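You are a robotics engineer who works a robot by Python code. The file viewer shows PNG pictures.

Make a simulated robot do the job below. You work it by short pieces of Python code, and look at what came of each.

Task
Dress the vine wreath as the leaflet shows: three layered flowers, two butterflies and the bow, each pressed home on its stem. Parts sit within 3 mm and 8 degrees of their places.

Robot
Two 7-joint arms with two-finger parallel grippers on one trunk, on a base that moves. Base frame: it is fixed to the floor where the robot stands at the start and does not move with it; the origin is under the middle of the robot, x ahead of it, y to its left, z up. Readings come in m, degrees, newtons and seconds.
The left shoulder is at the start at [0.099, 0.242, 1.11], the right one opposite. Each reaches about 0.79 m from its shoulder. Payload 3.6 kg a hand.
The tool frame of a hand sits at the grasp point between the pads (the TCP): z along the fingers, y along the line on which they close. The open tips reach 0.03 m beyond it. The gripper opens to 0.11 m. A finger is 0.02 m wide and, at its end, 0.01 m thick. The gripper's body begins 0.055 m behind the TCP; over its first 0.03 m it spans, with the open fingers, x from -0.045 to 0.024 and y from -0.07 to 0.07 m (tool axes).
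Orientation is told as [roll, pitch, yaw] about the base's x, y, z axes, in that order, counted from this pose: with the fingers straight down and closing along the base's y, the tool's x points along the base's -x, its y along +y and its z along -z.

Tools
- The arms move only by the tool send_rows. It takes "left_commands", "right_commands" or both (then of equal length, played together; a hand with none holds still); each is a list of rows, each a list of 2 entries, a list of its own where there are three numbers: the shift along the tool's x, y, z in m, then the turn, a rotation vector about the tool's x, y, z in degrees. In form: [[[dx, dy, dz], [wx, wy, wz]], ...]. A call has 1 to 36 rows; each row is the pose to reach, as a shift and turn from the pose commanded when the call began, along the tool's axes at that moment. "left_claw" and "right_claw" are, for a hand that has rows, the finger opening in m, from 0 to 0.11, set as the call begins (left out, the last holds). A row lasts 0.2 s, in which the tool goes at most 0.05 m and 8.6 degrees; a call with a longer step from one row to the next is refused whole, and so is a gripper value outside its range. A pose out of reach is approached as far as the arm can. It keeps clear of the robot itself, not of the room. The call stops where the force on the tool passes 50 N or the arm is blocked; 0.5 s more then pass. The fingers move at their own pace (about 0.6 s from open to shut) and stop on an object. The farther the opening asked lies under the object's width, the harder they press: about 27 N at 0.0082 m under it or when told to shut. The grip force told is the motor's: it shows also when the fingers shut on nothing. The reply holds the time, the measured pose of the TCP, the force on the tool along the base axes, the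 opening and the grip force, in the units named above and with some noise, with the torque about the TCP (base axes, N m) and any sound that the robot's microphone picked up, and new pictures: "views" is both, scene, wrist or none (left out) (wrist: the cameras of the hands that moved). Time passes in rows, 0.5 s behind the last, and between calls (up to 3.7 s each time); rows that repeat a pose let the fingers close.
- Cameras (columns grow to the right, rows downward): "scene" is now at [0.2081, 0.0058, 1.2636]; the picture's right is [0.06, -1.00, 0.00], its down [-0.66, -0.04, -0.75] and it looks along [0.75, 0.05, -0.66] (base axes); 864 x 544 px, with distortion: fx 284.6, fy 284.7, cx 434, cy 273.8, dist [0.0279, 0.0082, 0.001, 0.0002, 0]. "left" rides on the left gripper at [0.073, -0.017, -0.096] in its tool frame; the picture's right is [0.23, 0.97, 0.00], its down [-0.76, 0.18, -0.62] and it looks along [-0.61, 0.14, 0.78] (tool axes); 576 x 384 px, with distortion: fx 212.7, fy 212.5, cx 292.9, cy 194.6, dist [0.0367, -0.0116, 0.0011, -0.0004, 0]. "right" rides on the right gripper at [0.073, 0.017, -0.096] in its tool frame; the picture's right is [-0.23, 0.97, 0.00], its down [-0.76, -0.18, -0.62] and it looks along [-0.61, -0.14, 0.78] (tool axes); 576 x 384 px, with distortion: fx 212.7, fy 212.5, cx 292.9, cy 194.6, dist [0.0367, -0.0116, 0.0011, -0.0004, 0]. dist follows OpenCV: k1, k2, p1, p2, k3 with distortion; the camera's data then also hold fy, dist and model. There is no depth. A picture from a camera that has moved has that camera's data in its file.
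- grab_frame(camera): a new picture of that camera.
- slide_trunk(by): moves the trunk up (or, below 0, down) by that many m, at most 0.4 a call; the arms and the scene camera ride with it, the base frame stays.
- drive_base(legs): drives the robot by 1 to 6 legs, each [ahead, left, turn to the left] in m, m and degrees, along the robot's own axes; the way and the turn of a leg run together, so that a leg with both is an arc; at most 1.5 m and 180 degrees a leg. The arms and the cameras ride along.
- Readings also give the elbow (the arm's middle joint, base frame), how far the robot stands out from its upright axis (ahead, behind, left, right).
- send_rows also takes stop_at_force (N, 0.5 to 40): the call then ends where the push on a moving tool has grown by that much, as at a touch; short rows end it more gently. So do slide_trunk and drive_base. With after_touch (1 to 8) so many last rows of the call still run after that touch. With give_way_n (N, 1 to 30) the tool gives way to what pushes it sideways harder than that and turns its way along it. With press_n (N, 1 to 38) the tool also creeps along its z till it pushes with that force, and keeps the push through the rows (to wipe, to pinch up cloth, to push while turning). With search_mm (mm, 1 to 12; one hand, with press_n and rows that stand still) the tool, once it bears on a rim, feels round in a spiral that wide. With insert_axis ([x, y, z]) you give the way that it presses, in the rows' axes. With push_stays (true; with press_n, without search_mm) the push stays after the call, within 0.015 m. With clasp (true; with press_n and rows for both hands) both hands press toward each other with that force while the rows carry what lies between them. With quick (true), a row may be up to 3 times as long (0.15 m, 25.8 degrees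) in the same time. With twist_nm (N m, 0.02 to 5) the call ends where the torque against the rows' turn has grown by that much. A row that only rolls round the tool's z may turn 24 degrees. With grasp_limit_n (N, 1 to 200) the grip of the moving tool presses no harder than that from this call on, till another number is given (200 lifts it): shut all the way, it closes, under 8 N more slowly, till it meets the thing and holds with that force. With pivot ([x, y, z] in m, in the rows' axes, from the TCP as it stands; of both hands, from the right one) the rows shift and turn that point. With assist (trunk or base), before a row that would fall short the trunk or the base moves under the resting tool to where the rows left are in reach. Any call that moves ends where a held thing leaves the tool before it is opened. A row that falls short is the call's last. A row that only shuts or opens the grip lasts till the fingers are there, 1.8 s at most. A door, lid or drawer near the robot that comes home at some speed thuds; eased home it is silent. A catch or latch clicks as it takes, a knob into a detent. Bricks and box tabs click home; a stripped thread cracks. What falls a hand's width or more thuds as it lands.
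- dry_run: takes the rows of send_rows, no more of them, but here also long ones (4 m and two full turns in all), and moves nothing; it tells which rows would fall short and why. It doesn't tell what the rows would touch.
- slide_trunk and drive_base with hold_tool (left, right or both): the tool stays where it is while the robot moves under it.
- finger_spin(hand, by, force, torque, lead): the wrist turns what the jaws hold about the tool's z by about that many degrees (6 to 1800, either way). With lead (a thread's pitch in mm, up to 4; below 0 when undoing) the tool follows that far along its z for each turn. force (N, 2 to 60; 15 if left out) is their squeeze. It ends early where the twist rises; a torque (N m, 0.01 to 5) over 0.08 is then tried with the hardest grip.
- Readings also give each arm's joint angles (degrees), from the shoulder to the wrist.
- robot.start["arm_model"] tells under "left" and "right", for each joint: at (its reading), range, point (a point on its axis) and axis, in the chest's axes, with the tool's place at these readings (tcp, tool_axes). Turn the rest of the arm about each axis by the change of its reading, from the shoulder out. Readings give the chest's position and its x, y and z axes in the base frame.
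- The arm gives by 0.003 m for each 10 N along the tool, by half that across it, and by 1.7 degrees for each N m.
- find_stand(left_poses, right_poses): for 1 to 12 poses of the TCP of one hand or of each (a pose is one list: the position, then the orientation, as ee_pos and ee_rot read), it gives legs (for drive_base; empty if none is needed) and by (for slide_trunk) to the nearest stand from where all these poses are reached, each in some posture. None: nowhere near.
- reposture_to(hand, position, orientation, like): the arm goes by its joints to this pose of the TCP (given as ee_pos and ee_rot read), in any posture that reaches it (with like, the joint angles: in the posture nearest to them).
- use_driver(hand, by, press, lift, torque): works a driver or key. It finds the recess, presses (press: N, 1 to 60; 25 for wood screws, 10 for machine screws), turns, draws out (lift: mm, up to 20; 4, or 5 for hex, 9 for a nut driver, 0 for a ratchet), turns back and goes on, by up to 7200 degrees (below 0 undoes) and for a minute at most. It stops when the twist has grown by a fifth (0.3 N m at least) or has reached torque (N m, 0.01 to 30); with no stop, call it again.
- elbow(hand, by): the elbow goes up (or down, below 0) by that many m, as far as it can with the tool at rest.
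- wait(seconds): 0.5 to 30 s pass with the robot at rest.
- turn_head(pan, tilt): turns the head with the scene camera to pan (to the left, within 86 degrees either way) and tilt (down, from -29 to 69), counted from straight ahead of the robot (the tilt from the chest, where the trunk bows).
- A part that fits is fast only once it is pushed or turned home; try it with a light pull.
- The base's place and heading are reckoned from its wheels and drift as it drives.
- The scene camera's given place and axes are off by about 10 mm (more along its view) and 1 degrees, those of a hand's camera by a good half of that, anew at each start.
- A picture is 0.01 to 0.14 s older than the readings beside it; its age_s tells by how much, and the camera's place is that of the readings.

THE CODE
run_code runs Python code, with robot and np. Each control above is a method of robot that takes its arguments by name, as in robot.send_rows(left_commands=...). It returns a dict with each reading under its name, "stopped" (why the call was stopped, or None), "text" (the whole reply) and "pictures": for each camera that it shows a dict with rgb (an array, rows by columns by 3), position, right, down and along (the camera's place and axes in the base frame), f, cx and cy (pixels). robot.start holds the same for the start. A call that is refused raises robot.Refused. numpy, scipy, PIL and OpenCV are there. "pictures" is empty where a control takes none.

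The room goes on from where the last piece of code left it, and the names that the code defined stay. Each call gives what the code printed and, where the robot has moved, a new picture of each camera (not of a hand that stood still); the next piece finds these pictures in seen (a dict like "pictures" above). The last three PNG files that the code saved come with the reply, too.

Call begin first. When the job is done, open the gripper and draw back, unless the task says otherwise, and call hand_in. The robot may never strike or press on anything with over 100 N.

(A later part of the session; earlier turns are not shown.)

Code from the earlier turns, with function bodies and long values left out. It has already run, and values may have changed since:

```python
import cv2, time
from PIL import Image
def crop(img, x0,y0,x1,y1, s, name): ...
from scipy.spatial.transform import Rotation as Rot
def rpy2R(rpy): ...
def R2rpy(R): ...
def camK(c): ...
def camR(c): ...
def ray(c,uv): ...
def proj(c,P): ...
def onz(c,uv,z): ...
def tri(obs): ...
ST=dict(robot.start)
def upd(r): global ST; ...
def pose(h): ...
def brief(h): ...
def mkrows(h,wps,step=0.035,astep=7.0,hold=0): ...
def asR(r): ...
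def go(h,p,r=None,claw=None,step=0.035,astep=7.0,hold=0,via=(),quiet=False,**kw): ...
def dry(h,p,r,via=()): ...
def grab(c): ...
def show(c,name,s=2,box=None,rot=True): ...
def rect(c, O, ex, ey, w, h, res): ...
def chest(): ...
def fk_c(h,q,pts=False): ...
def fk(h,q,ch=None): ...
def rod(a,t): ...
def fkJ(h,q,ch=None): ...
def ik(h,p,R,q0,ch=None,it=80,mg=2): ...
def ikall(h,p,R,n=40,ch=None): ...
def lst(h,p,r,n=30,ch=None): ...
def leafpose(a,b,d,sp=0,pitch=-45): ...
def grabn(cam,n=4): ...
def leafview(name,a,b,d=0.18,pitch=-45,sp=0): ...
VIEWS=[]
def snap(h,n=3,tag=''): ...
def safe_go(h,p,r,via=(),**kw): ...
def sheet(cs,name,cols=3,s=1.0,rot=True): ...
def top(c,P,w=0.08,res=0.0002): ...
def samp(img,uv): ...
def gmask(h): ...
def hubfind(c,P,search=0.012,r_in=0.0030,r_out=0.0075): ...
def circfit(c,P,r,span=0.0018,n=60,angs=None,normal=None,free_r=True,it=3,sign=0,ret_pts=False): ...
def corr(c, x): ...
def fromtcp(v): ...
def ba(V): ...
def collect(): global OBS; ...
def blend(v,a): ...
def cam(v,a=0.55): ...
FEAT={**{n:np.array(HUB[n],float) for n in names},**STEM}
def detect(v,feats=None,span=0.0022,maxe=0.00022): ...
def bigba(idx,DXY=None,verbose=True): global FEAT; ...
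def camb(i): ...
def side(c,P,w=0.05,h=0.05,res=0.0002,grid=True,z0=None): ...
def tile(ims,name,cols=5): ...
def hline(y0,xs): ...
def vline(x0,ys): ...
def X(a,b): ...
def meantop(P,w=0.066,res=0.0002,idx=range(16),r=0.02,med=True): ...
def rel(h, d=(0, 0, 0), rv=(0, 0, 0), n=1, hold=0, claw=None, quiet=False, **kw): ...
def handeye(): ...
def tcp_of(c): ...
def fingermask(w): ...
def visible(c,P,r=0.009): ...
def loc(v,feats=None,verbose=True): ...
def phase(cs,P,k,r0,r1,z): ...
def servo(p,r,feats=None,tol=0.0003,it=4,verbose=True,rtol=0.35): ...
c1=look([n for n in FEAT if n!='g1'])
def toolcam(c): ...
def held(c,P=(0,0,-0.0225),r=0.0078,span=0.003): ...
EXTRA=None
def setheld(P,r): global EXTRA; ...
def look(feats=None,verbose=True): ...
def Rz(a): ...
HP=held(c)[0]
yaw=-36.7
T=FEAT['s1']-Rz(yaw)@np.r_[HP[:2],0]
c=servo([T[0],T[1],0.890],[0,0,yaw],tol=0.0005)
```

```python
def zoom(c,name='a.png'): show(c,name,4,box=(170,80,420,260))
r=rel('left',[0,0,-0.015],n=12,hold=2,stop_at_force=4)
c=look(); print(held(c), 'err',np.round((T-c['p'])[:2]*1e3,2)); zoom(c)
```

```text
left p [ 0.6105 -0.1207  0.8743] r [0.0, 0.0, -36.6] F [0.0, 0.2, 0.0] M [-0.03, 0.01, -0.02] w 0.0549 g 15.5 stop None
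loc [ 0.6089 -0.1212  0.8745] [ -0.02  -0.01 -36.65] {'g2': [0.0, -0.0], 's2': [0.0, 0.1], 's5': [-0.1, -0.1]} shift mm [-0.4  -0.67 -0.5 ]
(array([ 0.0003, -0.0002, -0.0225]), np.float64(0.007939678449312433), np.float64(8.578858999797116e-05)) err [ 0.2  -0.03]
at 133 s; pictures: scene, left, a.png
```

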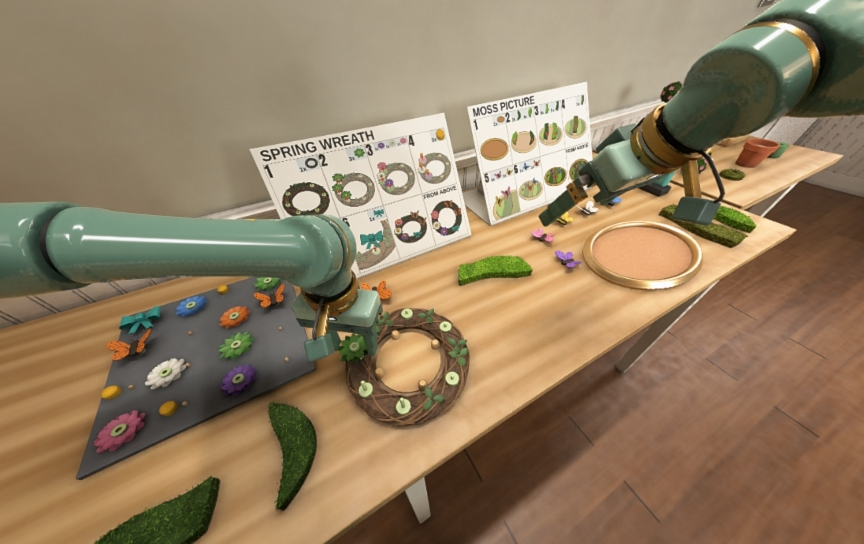

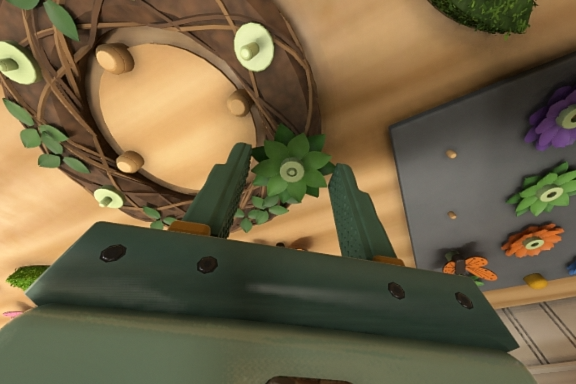

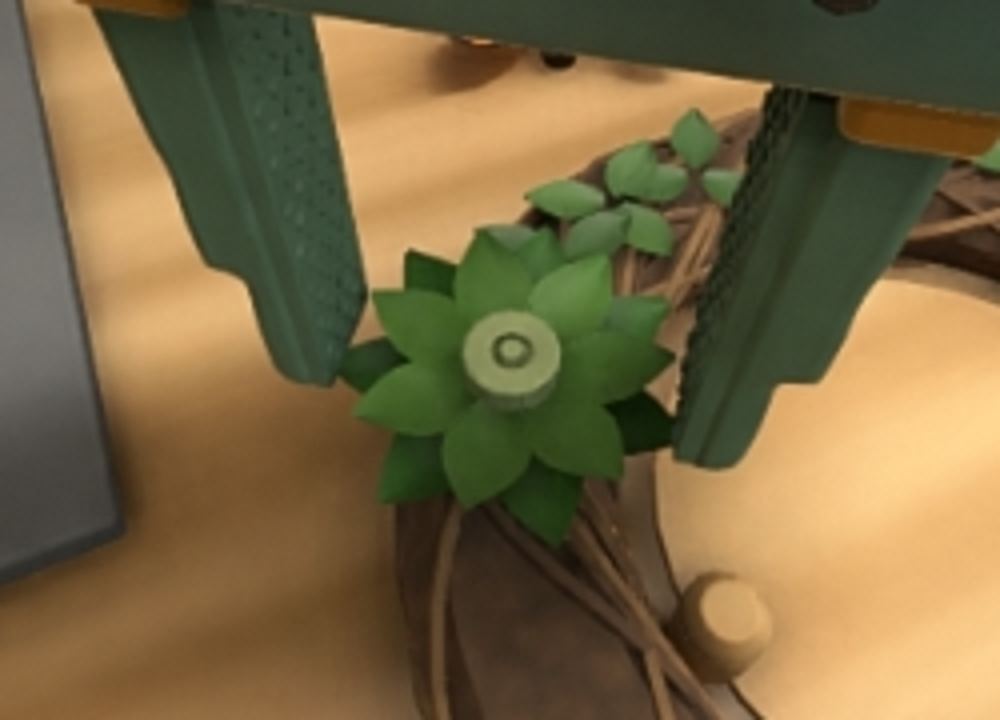

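```python
r=rel('left',[0,0,-0.019],n=19,hold=2,stop_at_force=4)
upd(robot.wait(seconds=0.6)); brief('left')
c=look(); print(held(c), 'err',np.round((T-c['p'])[:2]*1e3,2)); zoom(c)
```

```text
left p [ 0.6077 -0.1228  0.8569] r [0.0, 0.0, -36.6] F [0.7, 0.5, 1.2] M [0.01, 0.0, 0.01] w 0.0549 g 15.6 stop stopped in row 20 (left hand): the force on the tool changed by as much as was asked; the commanded pose now lies on the row's line, as far along as the tool got
left p [ 0.6077 -0.1228  0.8569] r [0.0, 0.0, -36.6] F [0.7, 0.5, 1.2] M [-0.01, -0.02, 0.03] w 0.0549 g 15.6 stop None
loc [ 0.6091 -0.1218  0.8574] [  0.03  -0.05 -36.64] {'s2': [0.0, 0.0]} shift mm [0.76 0.48 0.45]
(array([ 0.0002, -0.0002, -0.0225]), np.float64(0.00791341619660212), np.float64(9.765592232539519e-05)) err [0.02 0.58]
at 138 s; pictures: scene, left, a.png
```

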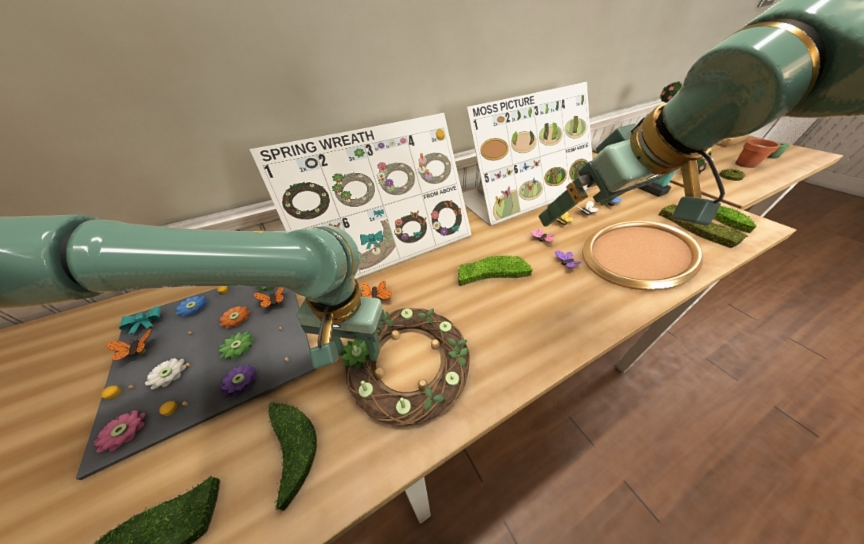

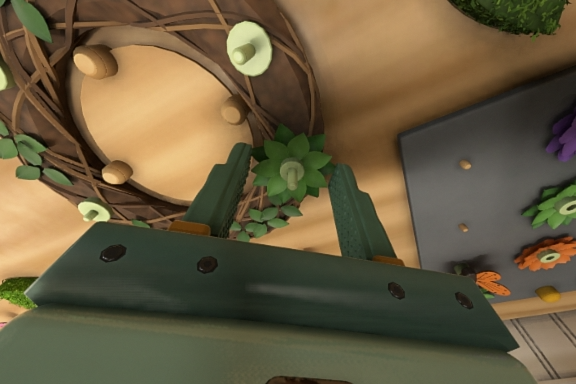

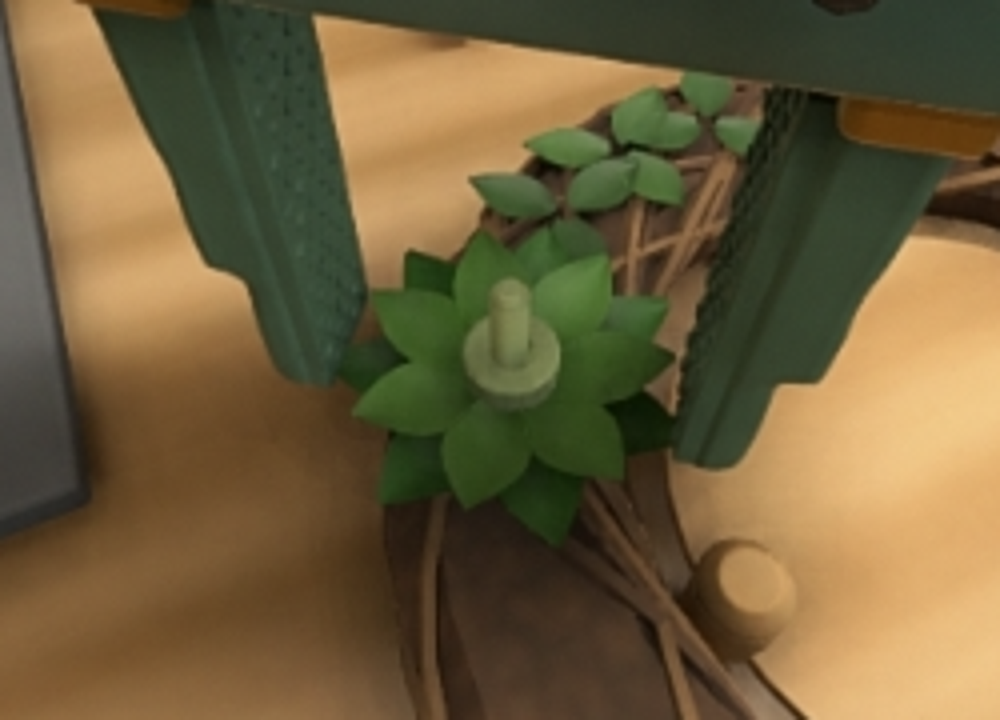

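```python
r=rel('left',[0,0,0],n=1,hold=1,claw=0.0,grasp_limit_n=25)
r=rel('left',[0,0,-0.005],n=10,hold=2,stop_at_force=12); print(r['text'])
upd(robot.wait(seconds=0.6)); brief('left')
c=look(); print(held(c), 'err',np.round((T-c['p'])[:2]*1e3,2)); zoom(c)
```

```text
left p [ 0.6073 -0.1227  0.8569] r [0.0, 0.0, -36.7] F [0.3, -0.3, 1.1] M [-0.02, -0.01, 0.04] w 0.0543 g 26.2 stop None
left p [ 0.6073 -0.1228  0.8569] r [0.1, -0.1, -36.6] F [-0.2, 3.1, 11.8] M [0.1, 0.06, -0.02] w 0.0543 g 26.9 stop None
clock: 141.0
left_ee_pos: [0.6073, -0.1228, 0.8569]
left_ee_rot: [0.1, -0.1, -36.6]
left_contact_force: [-0.2, 3.1, 11.8]
left_mean force: [-0.75, 2.74, 11.54]
left_moment: [0.1, 0.06, -0.02]
left_grip_width: 0.0543
left_finger_force: 26.9
left_joint angles: [101.5, 35.9, -103.8, 113.1, 111.5, -92.2, 96.5]
left_elbow: [0.6562, 0.156, 1.1151]
right_ee_pos: [0.5491, -0.4995, 1.0488]
right_ee_rot: [-0.1, -30.4, -0.4]
right_contact_force: [-0.3, -0.4, 0.0]
right_mean force: [-0.37, -0.14, 0.07]
right_moment: [0.02, -0.01, 0.02]
right_grip_width: 0.11
right_finger_force: 0.2
right_joint angles: [140.8, 49.8, -124.4, 106.3, -96.9, 61.8, -171.7]
right_elbow: [0.1745, -0.568, 1.2496]
left joints allow a turn about the tool's z of: [280.0, -80.0]
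trunk travel left (down, up): [-0.24, 0.523]
robot x, y, heading: [0.1479, -0.0299, -28.0]
stands out: [0.625, 0.312, 0.468, 0.542]
chest position: [0.2132, -0.0648, 1.1275]
chest axes: [[0.8657, -0.4564, -0.2059], [0.4664, 0.8846, 0.0001], [0.1821, -0.0961, 0.9786]]
head pan, tilt: [0.1, 45.0]
left p [ 0.6073 -0.1228  0.8569] r [0.1, 0.0, -36.8] F [-0.8, 3.0, 11.2] M [0.03, 0.0, 0.0] w 0.0543 g 26.4 stop None
loc [ 0.6087 -0.1219  0.8574] [  0.1   -0.06 -36.76] {'s2': [0.0, 0.0]} shift mm [0.66 0.52 0.46]
(array([ 0.0002, -0.0002, -0.0225]), np.float64(0.00790811245602095), np.float64(0.0001008110917560366)) err [0.4  0.68]
at 142 s; pictures: scene, a.png
```

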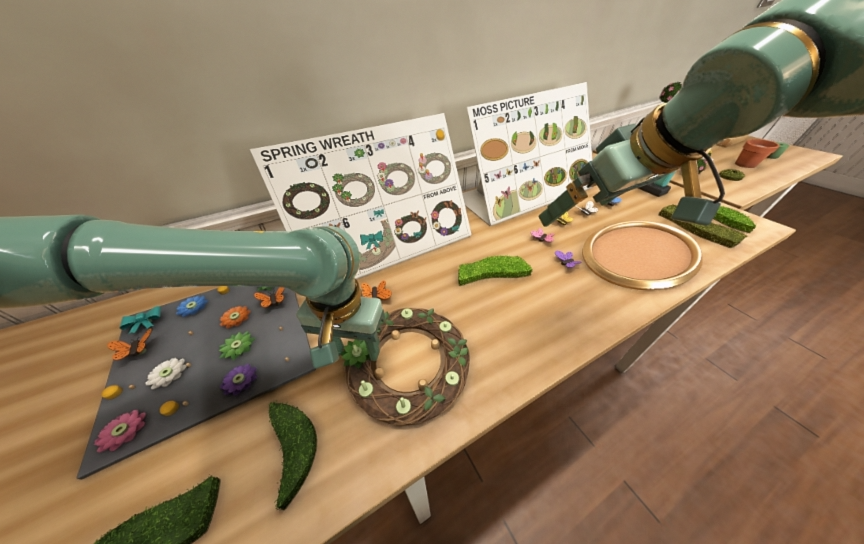

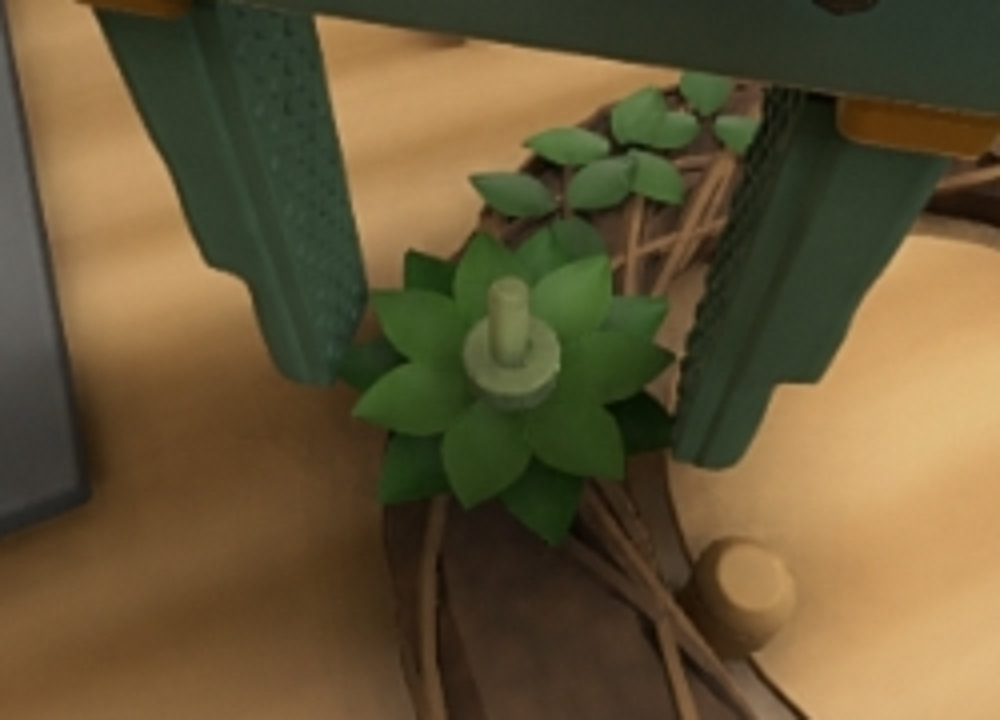

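```python
print([k for k in ST if k not in robot.start])
LOG=[]
KNOWN=('clock','left_','right_','left joints','right joints','trunk travel','robot x','stands out','chest ','head pan','taken','stopped in')
def upd(r):
    for k,v in r.items():
        if k!='pictures': ST[k]=v
    LOG.append(r['text'])
    for line in r['text'].split('\n'):
        if line and not line.startswith(KNOWN): print('  >>',line)
    return r
def meanF(t=1.0):
    r=upd(robot.wait(seconds=t)); F=r.get('left_mean force',r['left_contact_force']); print('mean F',F,'p',r['left_ee_pos'],'w',r['left_grip_width']); return np.array(F)
rel('left',[0,0,0.004],n=4,hold=2); meanF()
for i in range(4):
    rel('left',[0,0,0.0007],n=1,hold=2,quiet=True); F=meanF()
    c=look(verbose=False); print(c['p'],{n:np.round(c['det'][n][0],2) for n in c['det']})
    if F[2]<-1.5: break
zoom(c)
```

```text
['left_mean force', 'right_mean force', "right joints allow a turn about the tool's z of", 'taken', 'right hand out of reach, approached as far as the arm can', "left joints allow a turn about the tool's z of", 'stopped in row 16 (left hand)', 'stopped in row 20 (left hand)']
left p [ 0.6074 -0.1228  0.8569] r [0.0, 0.0, -36.8] F [-0.4, 1.7, 3.0] M [-0.01, 0.03, 0.02] w 0.0543 g 26.7 stop None
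mean F [-0.34, 1.04, 3.78] p [0.6074, -0.1228, 0.8569] w 0.0543
mean F [-0.89, 0.75, 1.23] p [0.6076, -0.1229, 0.8569] w 0.0543
[ 0.609  -0.1219  0.8574] {'s2': array([249.24,  50.19])}
mean F [0.16, -0.02, 0.32] p [0.6072, -0.1227, 0.8574] w 0.0543
[ 0.6086 -0.1216  0.8579] {'s2': array([249.46,  51.3 ])}
mean F [0.0, -0.17, -0.14] p [0.6072, -0.1227, 0.8574] w 0.0543
[ 0.6086 -0.1217  0.8579] {'s2': array([249.49,  51.26])}
mean F [0.22, 0.15, 0.21] p [0.6077, -0.122, 0.8593] w 0.0543
[ 0.6085 -0.1214  0.8594] {'s2': array([249.74,  51.24])}
at 151 s; pictures: scene, a.png
```

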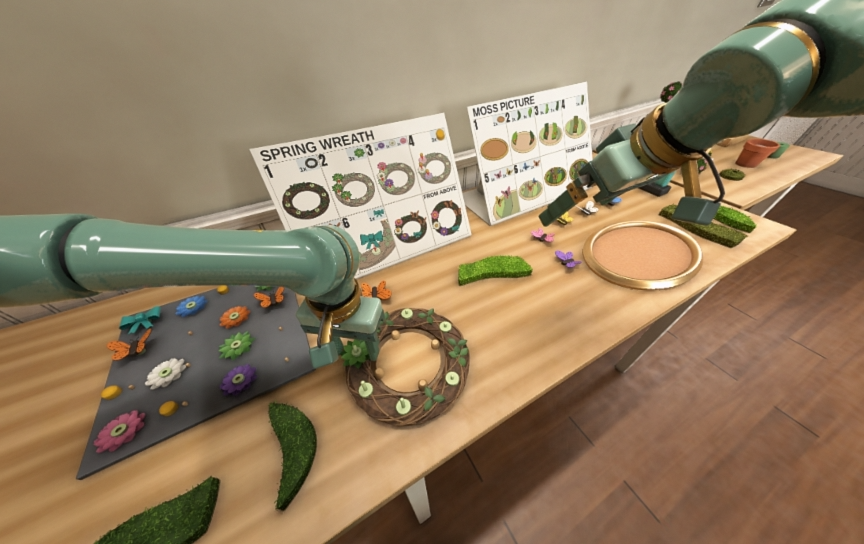

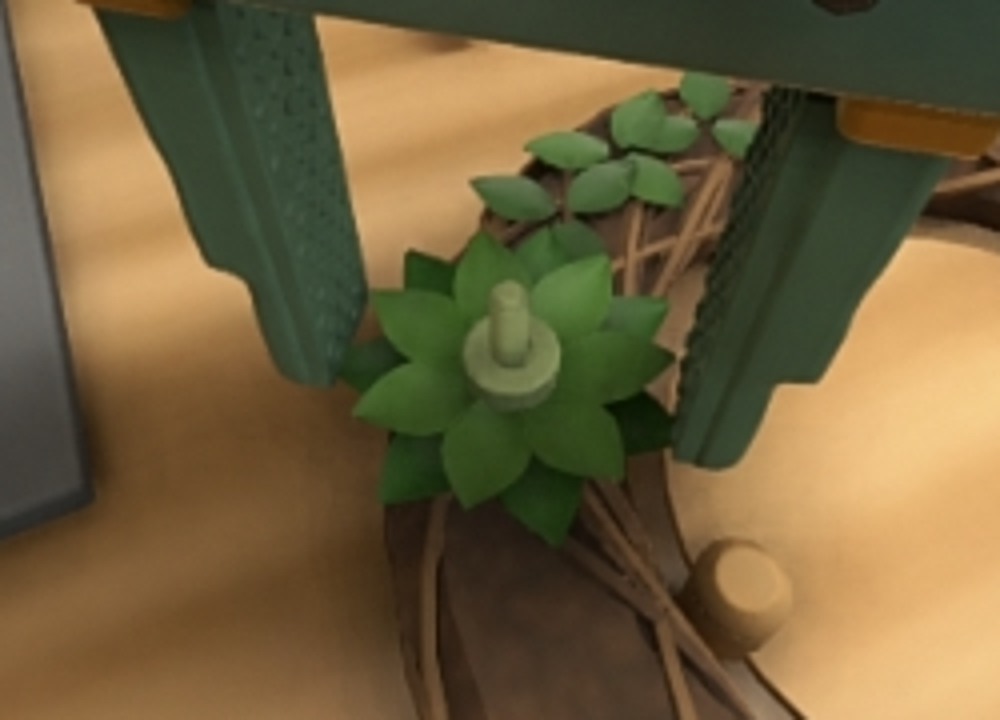

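```python
ca=c
rel('left',[0,0,0.003],n=3,hold=2,stop_at_force=3); F=meanF()
c=look(); 
tile([ca['rgb'][260:0:-1,420:60:-1],c['rgb'][260:0:-1,420:60:-1]],'a.png',2); Image.open('a.png').resize((1800,650),Image.BICUBIC).save('a.png')
fl=cv2.calcOpticalFlowFarneback(cv2.cvtColor(ca['rgb'],cv2.COLOR_RGB2GRAY),cv2.cvtColor(c['rgb'],cv2.COLOR_RGB2GRAY),None,0.5,2,11,5,5,1.1,0)
for n,uv in dict(stemtip=(292,188),s5=(95,212),leaf=(30,150),pin=(95,63),pin2=(118,172),s2=(249,51),peg=(465,164),hub=(292,168)).items(): print(n,fl[uv[1],uv[0]])
```

```text
left p [ 0.6088 -0.1221  0.863 ] r [0.0, 0.0, -36.7] F [-0.3, 0.2, 0.2] M [0.01, 0.01, -0.01] w 0.0543 g 26.0 stop None
mean F [-0.12, 0.1, -0.26] p [0.6088, -0.1222, 0.8629] w 0.0543
loc [ 0.6089 -0.1218  0.8622] [  0.01  -0.02 -36.74] {'s2': [0.0, 0.0], 's5': [-0.0, -0.0]} shift mm [ 0.26 -0.25 -0.11]
stemtip [-0.3704 -4.0582]
s5 [ 2.9054 -3.1792]
leaf [ 4.6731 -2.5991]
pin [ 4.4787 -1.3879]
pin2 [ 3.0327 -2.7461]
s2 [ 1.1017 -1.8679]
peg [-2.5333 -2.6111]
hub [ 0.0962 -0.2646]
at 153 s; pictures: scene, left, a.png
```

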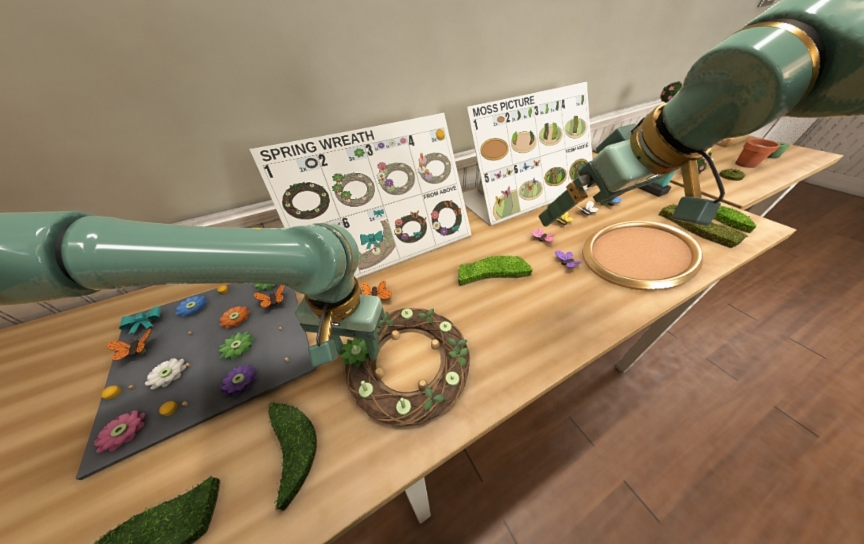

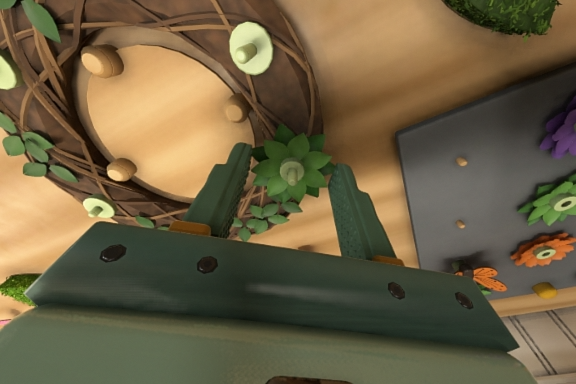

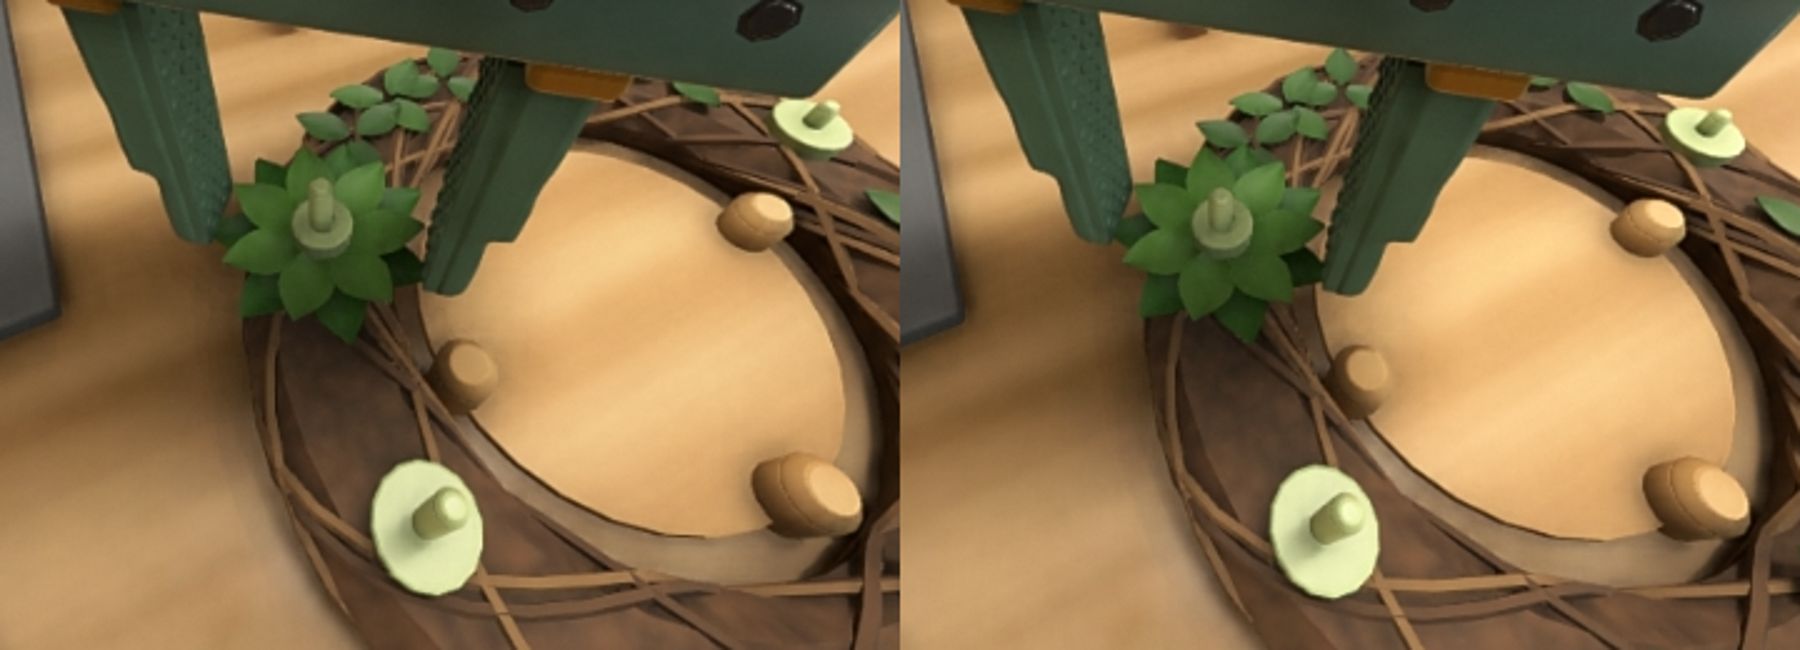

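```python
c=servo([T[0],T[1],0.861],[0,0,yaw],tol=0.0005,it=1)
r=rel('left',[0,0,-0.006],n=6,hold=2,stop_at_force=3)
r=rel('left',[0,0,0],n=1,hold=14,press_n=20); meanF()
c=look(); print(held(c)); zoom(c)
```

```text
err mm [ 0.17  0.6  -1.21] deg [0.01 0.02 0.04] ['s2', 's5']
 err mm [ 0.12 -0.53 -0.38] deg [ 0.    0.01 -0.03] ['s2']
left p [ 0.6081 -0.1209  0.8571] r [0.0, -0.1, -36.7] F [-0.1, -0.4, 1.6] M [0.0, 0.01, -0.02] w 0.0543 g 26.5 stop stopped in row 6 (left hand): the force on the tool changed by as much as was asked; the commanded pose now lies on the row's line, as far along as the tool got
left p [ 0.6085 -0.121   0.8571] r [0.2, -0.4, -36.6] F [0.1, 1.5, 20.2] M [0.1, -0.05, 0.03] w 0.0543 g 26.6 stop None
mean F [1.0, 2.47, 20.12] p [0.6085, -0.121, 0.8571] w 0.0543
loc [ 0.6089 -0.1211  0.8572] [  0.16  -0.43 -36.62] {'s2': [0.0, 0.0]} shift mm [0.15 0.11 0.11]
(array([ 0.0006, -0.    , -0.0225]), np.float64(0.00797126193833787), np.float64(0.00010533701498985022))
at 160 s; pictures: scene, left, a.png
```

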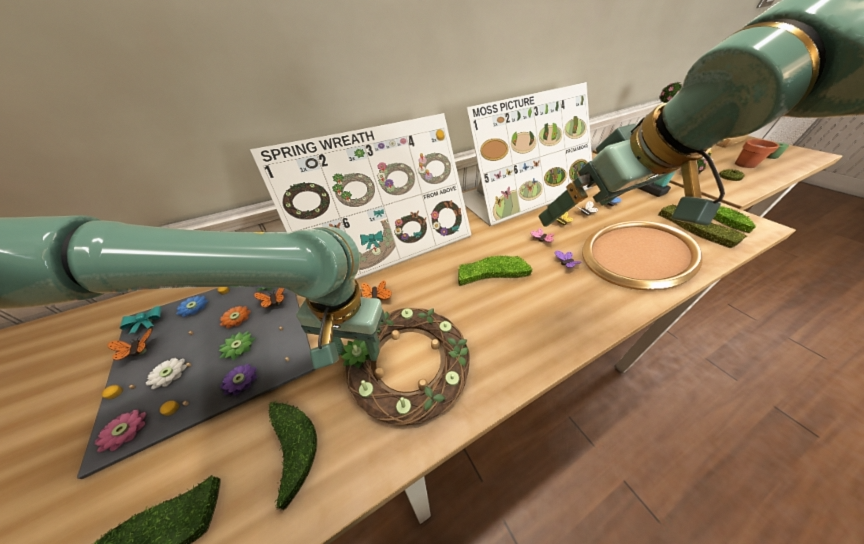

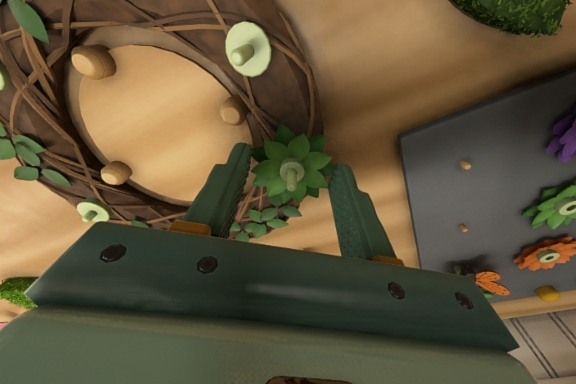

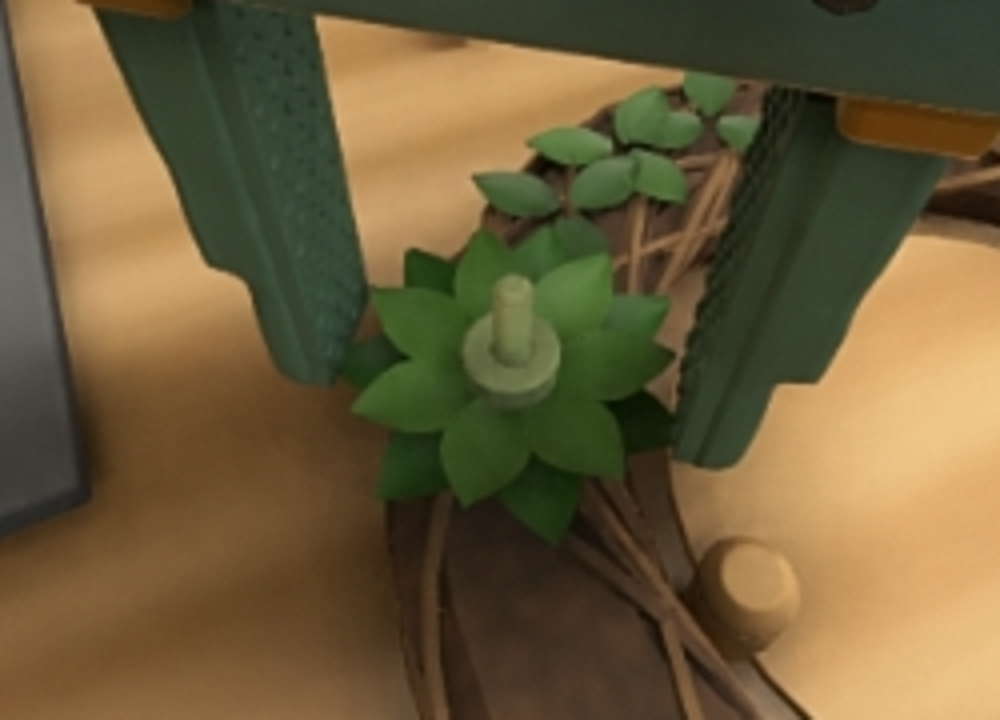

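```python
def unload(target=1.5):
    for k in range(6):
        F=meanF(0.6)
        if F[2]<target+0.8: break
        rel('left',[0,0,min(0.006,(F[2]-target)*0.00035)],n=2,hold=2,quiet=True)
    return F
def flow(ca,cb,pts):
    fl=cv2.calcOpticalFlowFarneback(cv2.cvtColor(ca['rgb'],cv2.COLOR_RGB2GRAY),cv2.cvtColor(cb['rgb'],cv2.COLOR_RGB2GRAY),None,0.5,2,11,5,5,1.1,0)
    return {n:np.round(fl[int(uv[1]),int(uv[0])],2).tolist() for n,uv in pts.items()}
unload(); ca=look()
rel('left',[0,0,0.004],n=4,hold=2,stop_at_force=3); F=meanF()
c=look(); print(flow(ca,c,dict(stemtip=(292,188),s5=(95,212),leaf=(30,150),pin=(95,63),s2=(249,51),peg=(465,164),hub=(292,168))))
```

```text
mean F [0.95, 2.62, 20.22] p [0.6085, -0.121, 0.8571] w 0.0543
mean F [-0.09, -1.65, 5.31] p [0.6087, -0.1207, 0.8571] w 0.0543
mean F [0.65, 0.21, 3.17] p [0.6085, -0.1207, 0.8571] w 0.0543
mean F [0.17, -0.2, 0.96] p [0.6082, -0.1206, 0.8572] w 0.0543
loc [ 0.6087 -0.1208  0.8569] [  0.06  -0.07 -36.63] {'s2': [0.0, 0.0]} shift mm [0.06 0.15 0.11]
left p [ 0.6087 -0.1194  0.8602] r [0.1, -0.1, -36.6] F [0.0, 0.4, 0.3] M [-0.01, 0.04, -0.04] w 0.0543 g 26.0 stop None
mean F [-0.02, 0.06, -0.2] p [0.6086, -0.1195, 0.8601] w 0.0543
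loc [ 0.6091 -0.121   0.8606] [  0.05  -0.07 -36.61] {'s2': [-0.0, 0.0]} shift mm [-0.37  0.28  0.11]
{'stemtip': [0.2800000011920929, -3.6500000953674316], 's5': [2.859999895095825, -3.240000009536743], 'leaf': [4.710000038146973, -2.9100000858306885], 'pin': [4.71999979019165, -1.409999966621399], 's2': [1.059999942779541, -1.7699999809265137], 'peg': [-2.609999895095825, -2.640000104904175], 'hub': [0.27000001072883606, -0.009999999776482582]}
at 167 s; pictures: scene, left
```

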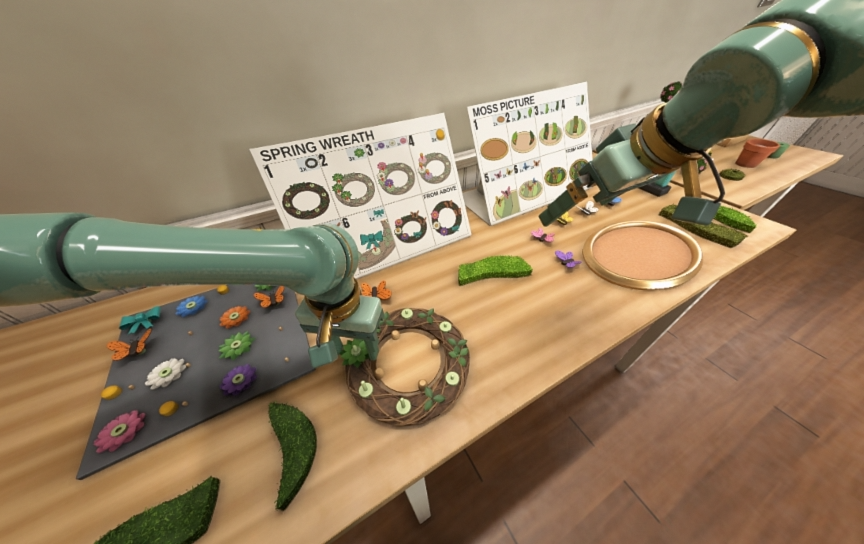

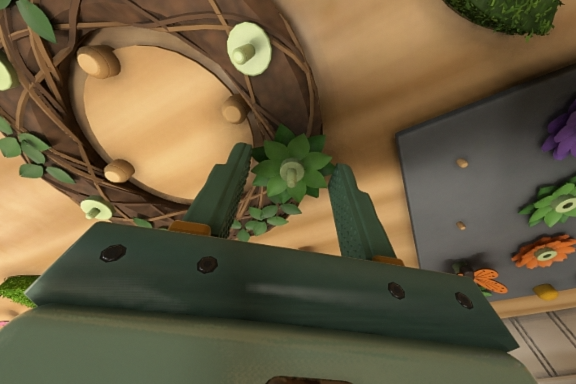

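```python
r=rel('left',[0,0,-0.006],n=6,hold=2,stop_at_force=3)
r=rel('left',[0,0,0],n=1,hold=3,claw=0.068); setheld(None,0)
r=rel('left',[0,0,0.015],n=2,hold=1)
P=FEAT['s1'].copy(); del FEAT['s1']; SPOS={'s1':P,**{n:FEAT[n].copy() for n in('s2','s3','s4','s5','s6')}}
c=servo([P[0],P[1],0.871],[0,0,yaw],tol=0.0005,it=2)
print('hub',circfit(c,P+[0,0,0.009],0.0078,sign=-1))
r=rel('left',[0,0,0],n=1,hold=4,claw=0.010)
c=look(); zoom(c)
```

```text
left p [ 0.6082 -0.1204  0.8574] r [0.2, -0.1, -36.6] F [0.2, 1.1, 1.7] M [-0.01, -0.03, 0.0] w 0.0543 g 25.7 stop stopped in row 6 (left hand): the force on the tool changed by as much as was asked; the commanded pose now lies on the row's line, as far along as the tool got
left p [ 0.6085 -0.12    0.8555] r [0.2, -0.1, -36.6] F [0.8, -0.1, 0.4] M [0.04, 0.01, 0.01] w 0.0685 g 0.1 stop None
left p [ 0.6091 -0.1219  0.8732] r [0.1, -0.1, -36.6] F [-0.3, -0.5, 0.0] M [-0.02, 0.02, -0.02] w 0.0685 g 0.1 stop None
 err mm [ 0.04 -0.52 -0.68] deg [ 0.02  0.07 -0.02] ['g2', 's2', 's5']
 err mm [-0.08 -0.68 -0.93] deg [ 0.02  0.07 -0.03] ['g2', 's2', 's5']
 err mm [-0.01  0.51  0.55] deg [ 0.03  0.09 -0.02] ['g2', 's2', 's5']
hub (array([ 0.6087, -0.1213,  0.8351]), np.float64(0.007940176966598224), np.float64(9.666062766781086e-05))
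left p [ 0.6091 -0.122   0.871 ] r [0.1, 0.0, -36.7] F [-0.1, -0.7, -0.5] M [-0.03, -0.01, 0.02] w 0.0101 g 0.1 stop None
loc [ 0.6092 -0.1221  0.8704] [  0.02  -0.   -36.69] {'g2': [0.0, -0.2], 's2': [0.1, 0.2], 's5': [-0.2, -0.2]} shift mm [ 0.58 -0.32  0.34]
at 174 s; pictures: scene, left, a.png
```

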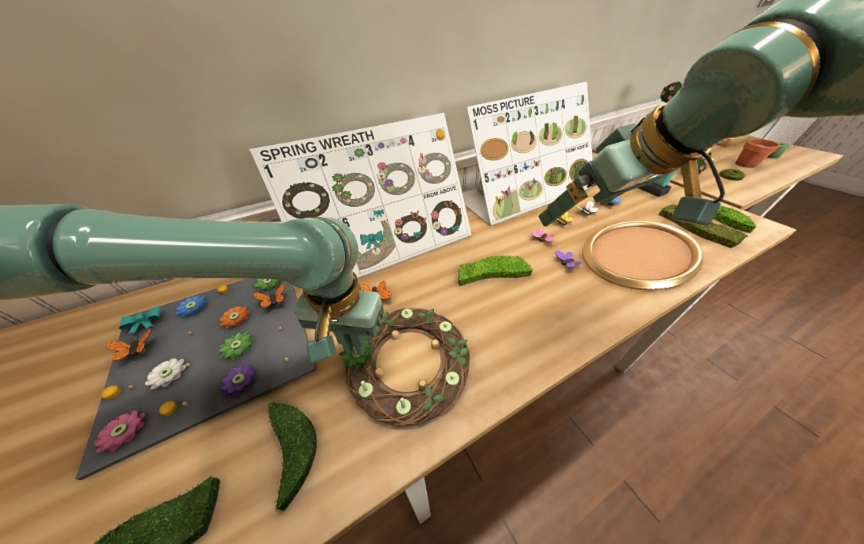

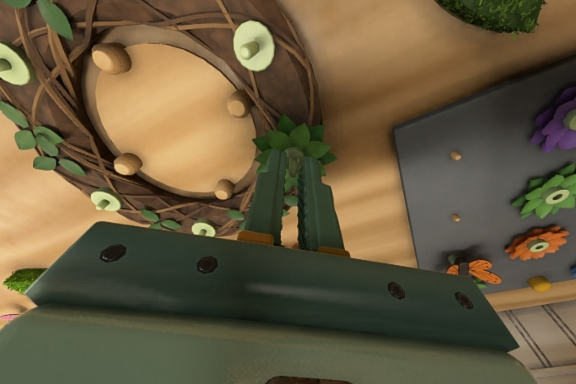

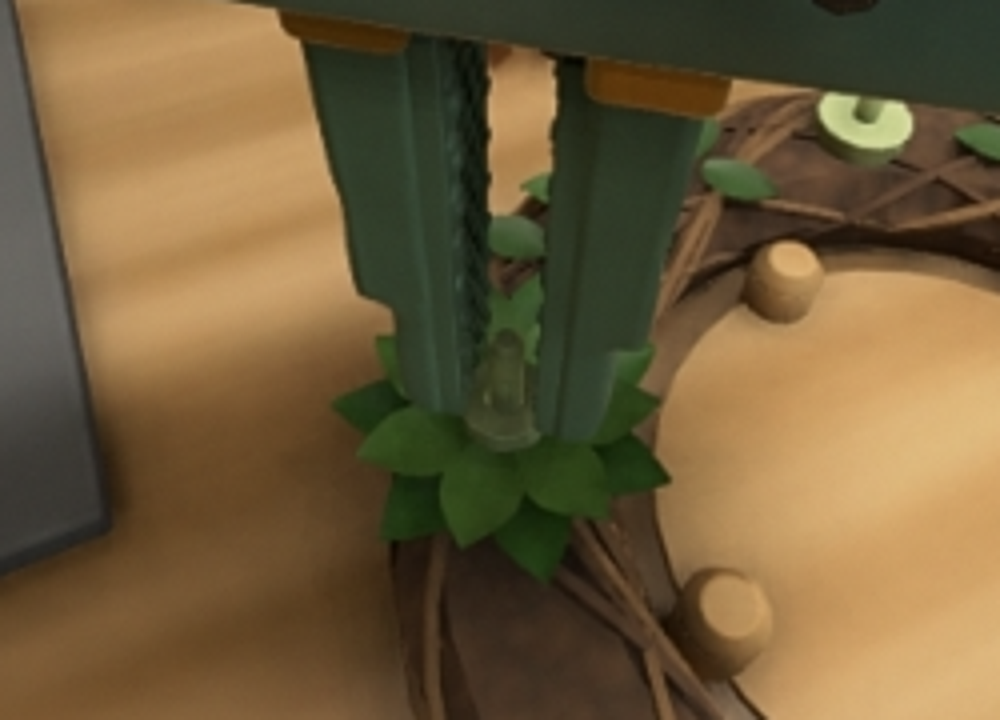

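```python
r=rel('left',[0,0,-0.009],n=9,hold=2,stop_at_force=3)
r=rel('left',[0,0,0],n=1,hold=12,press_n=28); meanF()
c=look()
rel('left',[0,0,0.016],n=4,hold=1)
r=rel('left',[0,0,0],n=1,hold=3,claw=0.070)
c=servo([P[0],P[1],0.871],[0,0,yaw],tol=0.0007,it=2)
print('hub',circfit(c,P+[0,0,0.009],0.0078,sign=-1))
rel('left',[0,0,0.8577-c['p'][2]],n=5,hold=2,stop_at_force=3)
c=look()
r=rel('left',[0,0,0],n=1,hold=5,claw=0.0,grasp_limit_n=14)
ca=look()
rel('left',[0,0,0.004],n=4,hold=2,stop_at_force=3); F=meanF()
c=look(); print(flow(ca,c,dict(stemtip=(292,188),s5=(95,212),leaf=(30,150),pin=(95,63),s2=(249,51),peg=(465,164),hub=(292,168))))
```

```text
left p [ 0.609  -0.1226  0.8649] r [0.1, -0.2, -36.6] F [0.6, 0.7, 1.3] M [-0.02, -0.01, 0.02] w 0.0102 g 0.1 stop stopped in row 9 (left hand): the force on the tool changed by as much as was asked; the commanded pose now lies on the row's line, as far along as the tool got
left p [ 0.609  -0.1225  0.8648] r [-0.1, -0.2, -36.7] F [-0.3, 3.8, 27.1] M [0.13, 0.08, 0.01] w 0.0102 g 0.0 stop None
mean F [-0.63, 2.79, 27.63] p [0.609, -0.1225, 0.8648] w 0.0102
loc [ 0.6083 -0.1221  0.8646] [ -0.01  -0.15 -36.74] {'s2': [0.0, 0.0], 's5': [-0.0, -0.0]} shift mm [ 0.34 -0.15  0.11]
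left p [ 0.6071 -0.1208  0.8698] r [0.0, -0.1, -36.7] F [-0.4, -0.4, 0.5] M [0.0, -0.01, -0.01] w 0.0104 g 0.0 stop None
left p [ 0.607  -0.1212  0.8694] r [0.1, 0.0, -36.6] F [-0.1, -0.2, -0.2] M [0.01, -0.01, 0.0] w 0.0697 g 0.1 stop None
 err mm [0.66 0.12 1.44] deg [-0.01  0.05 -0.06] ['g2', 's2', 's5']
 err mm [ 0.22  0.39 -0.24] deg [-0.02  0.01 -0.02] ['g2', 's2', 's5']
hub (array([ 0.609 , -0.1209,  0.8351]), np.float64(0.007898839686680304), np.float64(9.848561046588214e-05))
left p [ 0.6091 -0.122   0.8574] r [0.1, 0.0, -36.6] F [-0.2, -1.1, 0.0] M [-0.01, 0.0, 0.02] w 0.0697 g 0.0 stop None
loc [ 0.6098 -0.1216  0.8578] [  0.1   -0.01 -36.62] {'s2': [0.0, -0.0]} shift mm [ 0.81 -0.4  -0.13]
left p [ 0.6088 -0.1221  0.8573] r [0.1, 0.1, -36.6] F [0.3, 0.1, 0.9] M [0.03, -0.05, 0.0] w 0.0548 g 12.4 stop None
loc [ 0.6096 -0.1218  0.8577] [  0.11   0.08 -36.62] {'s2': [0.0, -0.0]} shift mm [ 0.79 -0.3  -0.07]
left p [ 0.6093 -0.1214  0.8615] r [0.1, 0.1, -36.6] F [-0.2, -0.6, -0.1] M [-0.01, -0.03, 0.0] w 0.0548 g 11.9 stop None
mean F [-0.05, -0.04, -0.08] p [0.6094, -0.1214, 0.8614] w 0.0548
loc [ 0.6099 -0.1218  0.8615] [  0.09   0.09 -36.62] {'s2': [-0.0, 0.0]} shift mm [-0.06  0.35  0.22]
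{'stemtip': [0.14000000059604645, -3.9600000381469727], 's5': [3.619999885559082, -2.950000047683716], 'leaf': [5.849999904632568, -2.069999933242798], 'pin': [5.309999942779541, -0.6700000166893005], 's2': [1.2300000190734863, -1.5299999713897705], 'peg': [-3.0899999141693115, -2.1500000953674316], 'hub': [0.3499999940395355, -0.15000000596046448]}
at 189 s; pictures: scene, left
```

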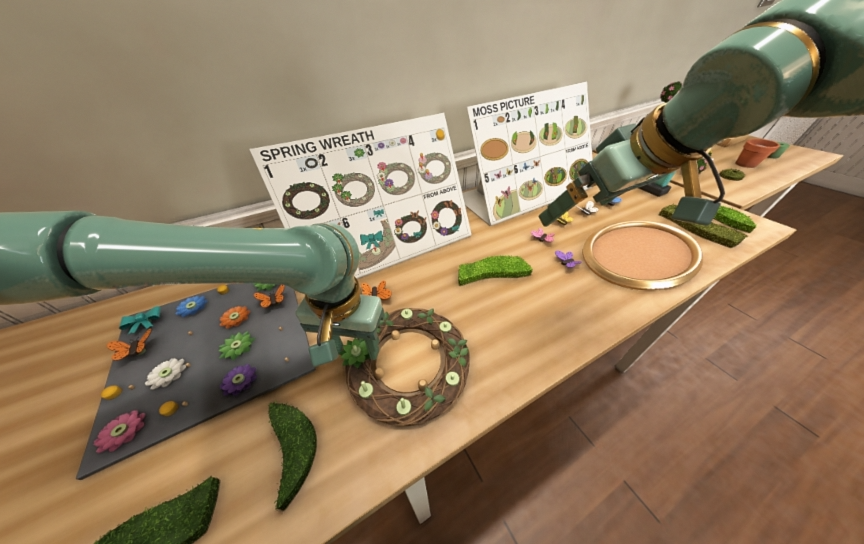

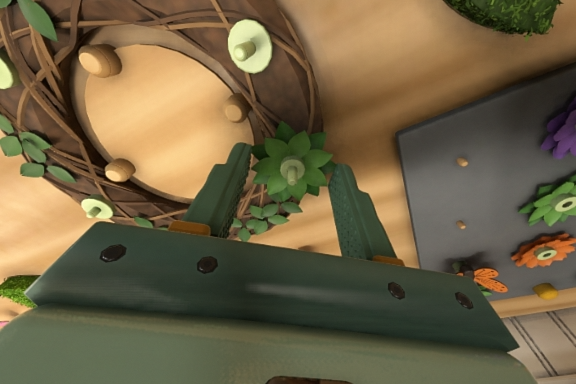

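```python
r=rel('left',[0,0,-0.006],n=6,hold=2,stop_at_force=3)
r=rel('left',[0,0,0],n=1,hold=3,claw=0.070)
rel('left',[0,0,0.06],n=4,hold=1)
c=look(); Q,r_,e=circfit(c,SPOS['s1']+[0,0,0.009],0.0078,sign=-1); print('hub',Q,r_,e,'phase',phase([c],Q,7,0.027,0.029,0.8305))
safe_go('left',[0.60,-0.11,0.93],[0,0,-90],claw=0.11,hold=2)
c2=look(); print(circfit(c2,SPOS['s1']+[0,0,0.009],0.0078,sign=-1),'phase',phase([c2],Q,7,0.027,0.029,0.8305))
tile([top(c,np.r_[Q[:2],0.8305],0.08,0.0002),top(c2,np.r_[Q[:2],0.8305],0.08,0.0002)],'a.png',2)
```

```text
left p [ 0.609  -0.1236  0.8583] r [0.2, 0.1, -36.7] F [0.4, -0.1, 1.1] M [0.01, -0.02, 0.02] w 0.0548 g 12.6 stop stopped in row 7 (left hand): the force on the tool changed by as much as was asked; the commanded pose now lies on the row's line, as far along as the tool got
left p [ 0.6094 -0.1238  0.8578] r [0.2, 0.1, -36.7] F [0.5, 0.1, 0.2] M [-0.04, 0.0, 0.05] w 0.0699 g 0.0 stop None
left p [ 0.6089 -0.124   0.9177] r [0.1, 0.0, -36.5] F [-0.5, 0.1, -0.6] M [0.0, -0.02, -0.02] w 0.0699 g 0.1 stop None
loc [ 0.6095 -0.1219  0.9176] [ -0.02   0.02 -36.64] {'purple': [0.1, -0.2], 'g2': [-0.1, -0.0], 's2': [0.1, 1.2], 's4': [0.0, -0.1], 's5': [-0.3, -0.0]} shift mm [ 1.43 -0.59  0.63]
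hub [ 0.6079 -0.1212  0.8351] 0.007865605951026245 0.00010901462030116717 phase [1.0833]
left p [ 0.5994 -0.108   0.931 ] r [0.0, 0.1, -90.1] F [1.3, -1.8, 0.2] M [0.01, -0.02, -0.01] w 0.1096 g 0.1 stop None
loc [ 0.6014 -0.1082  0.9299] [  0.04   0.1  -90.16] {'s2': [0.1, -0.0], 's6': [-0.1, 0.0]} shift mm [ 0.61 -0.12  0.84]
(array([ 0.6084, -0.1215,  0.8351]), np.float64(0.007826368846430749), np.float64(0.00010983154655793552)) phase [0.7159]
at 196 s; pictures: scene, left, a.png
```

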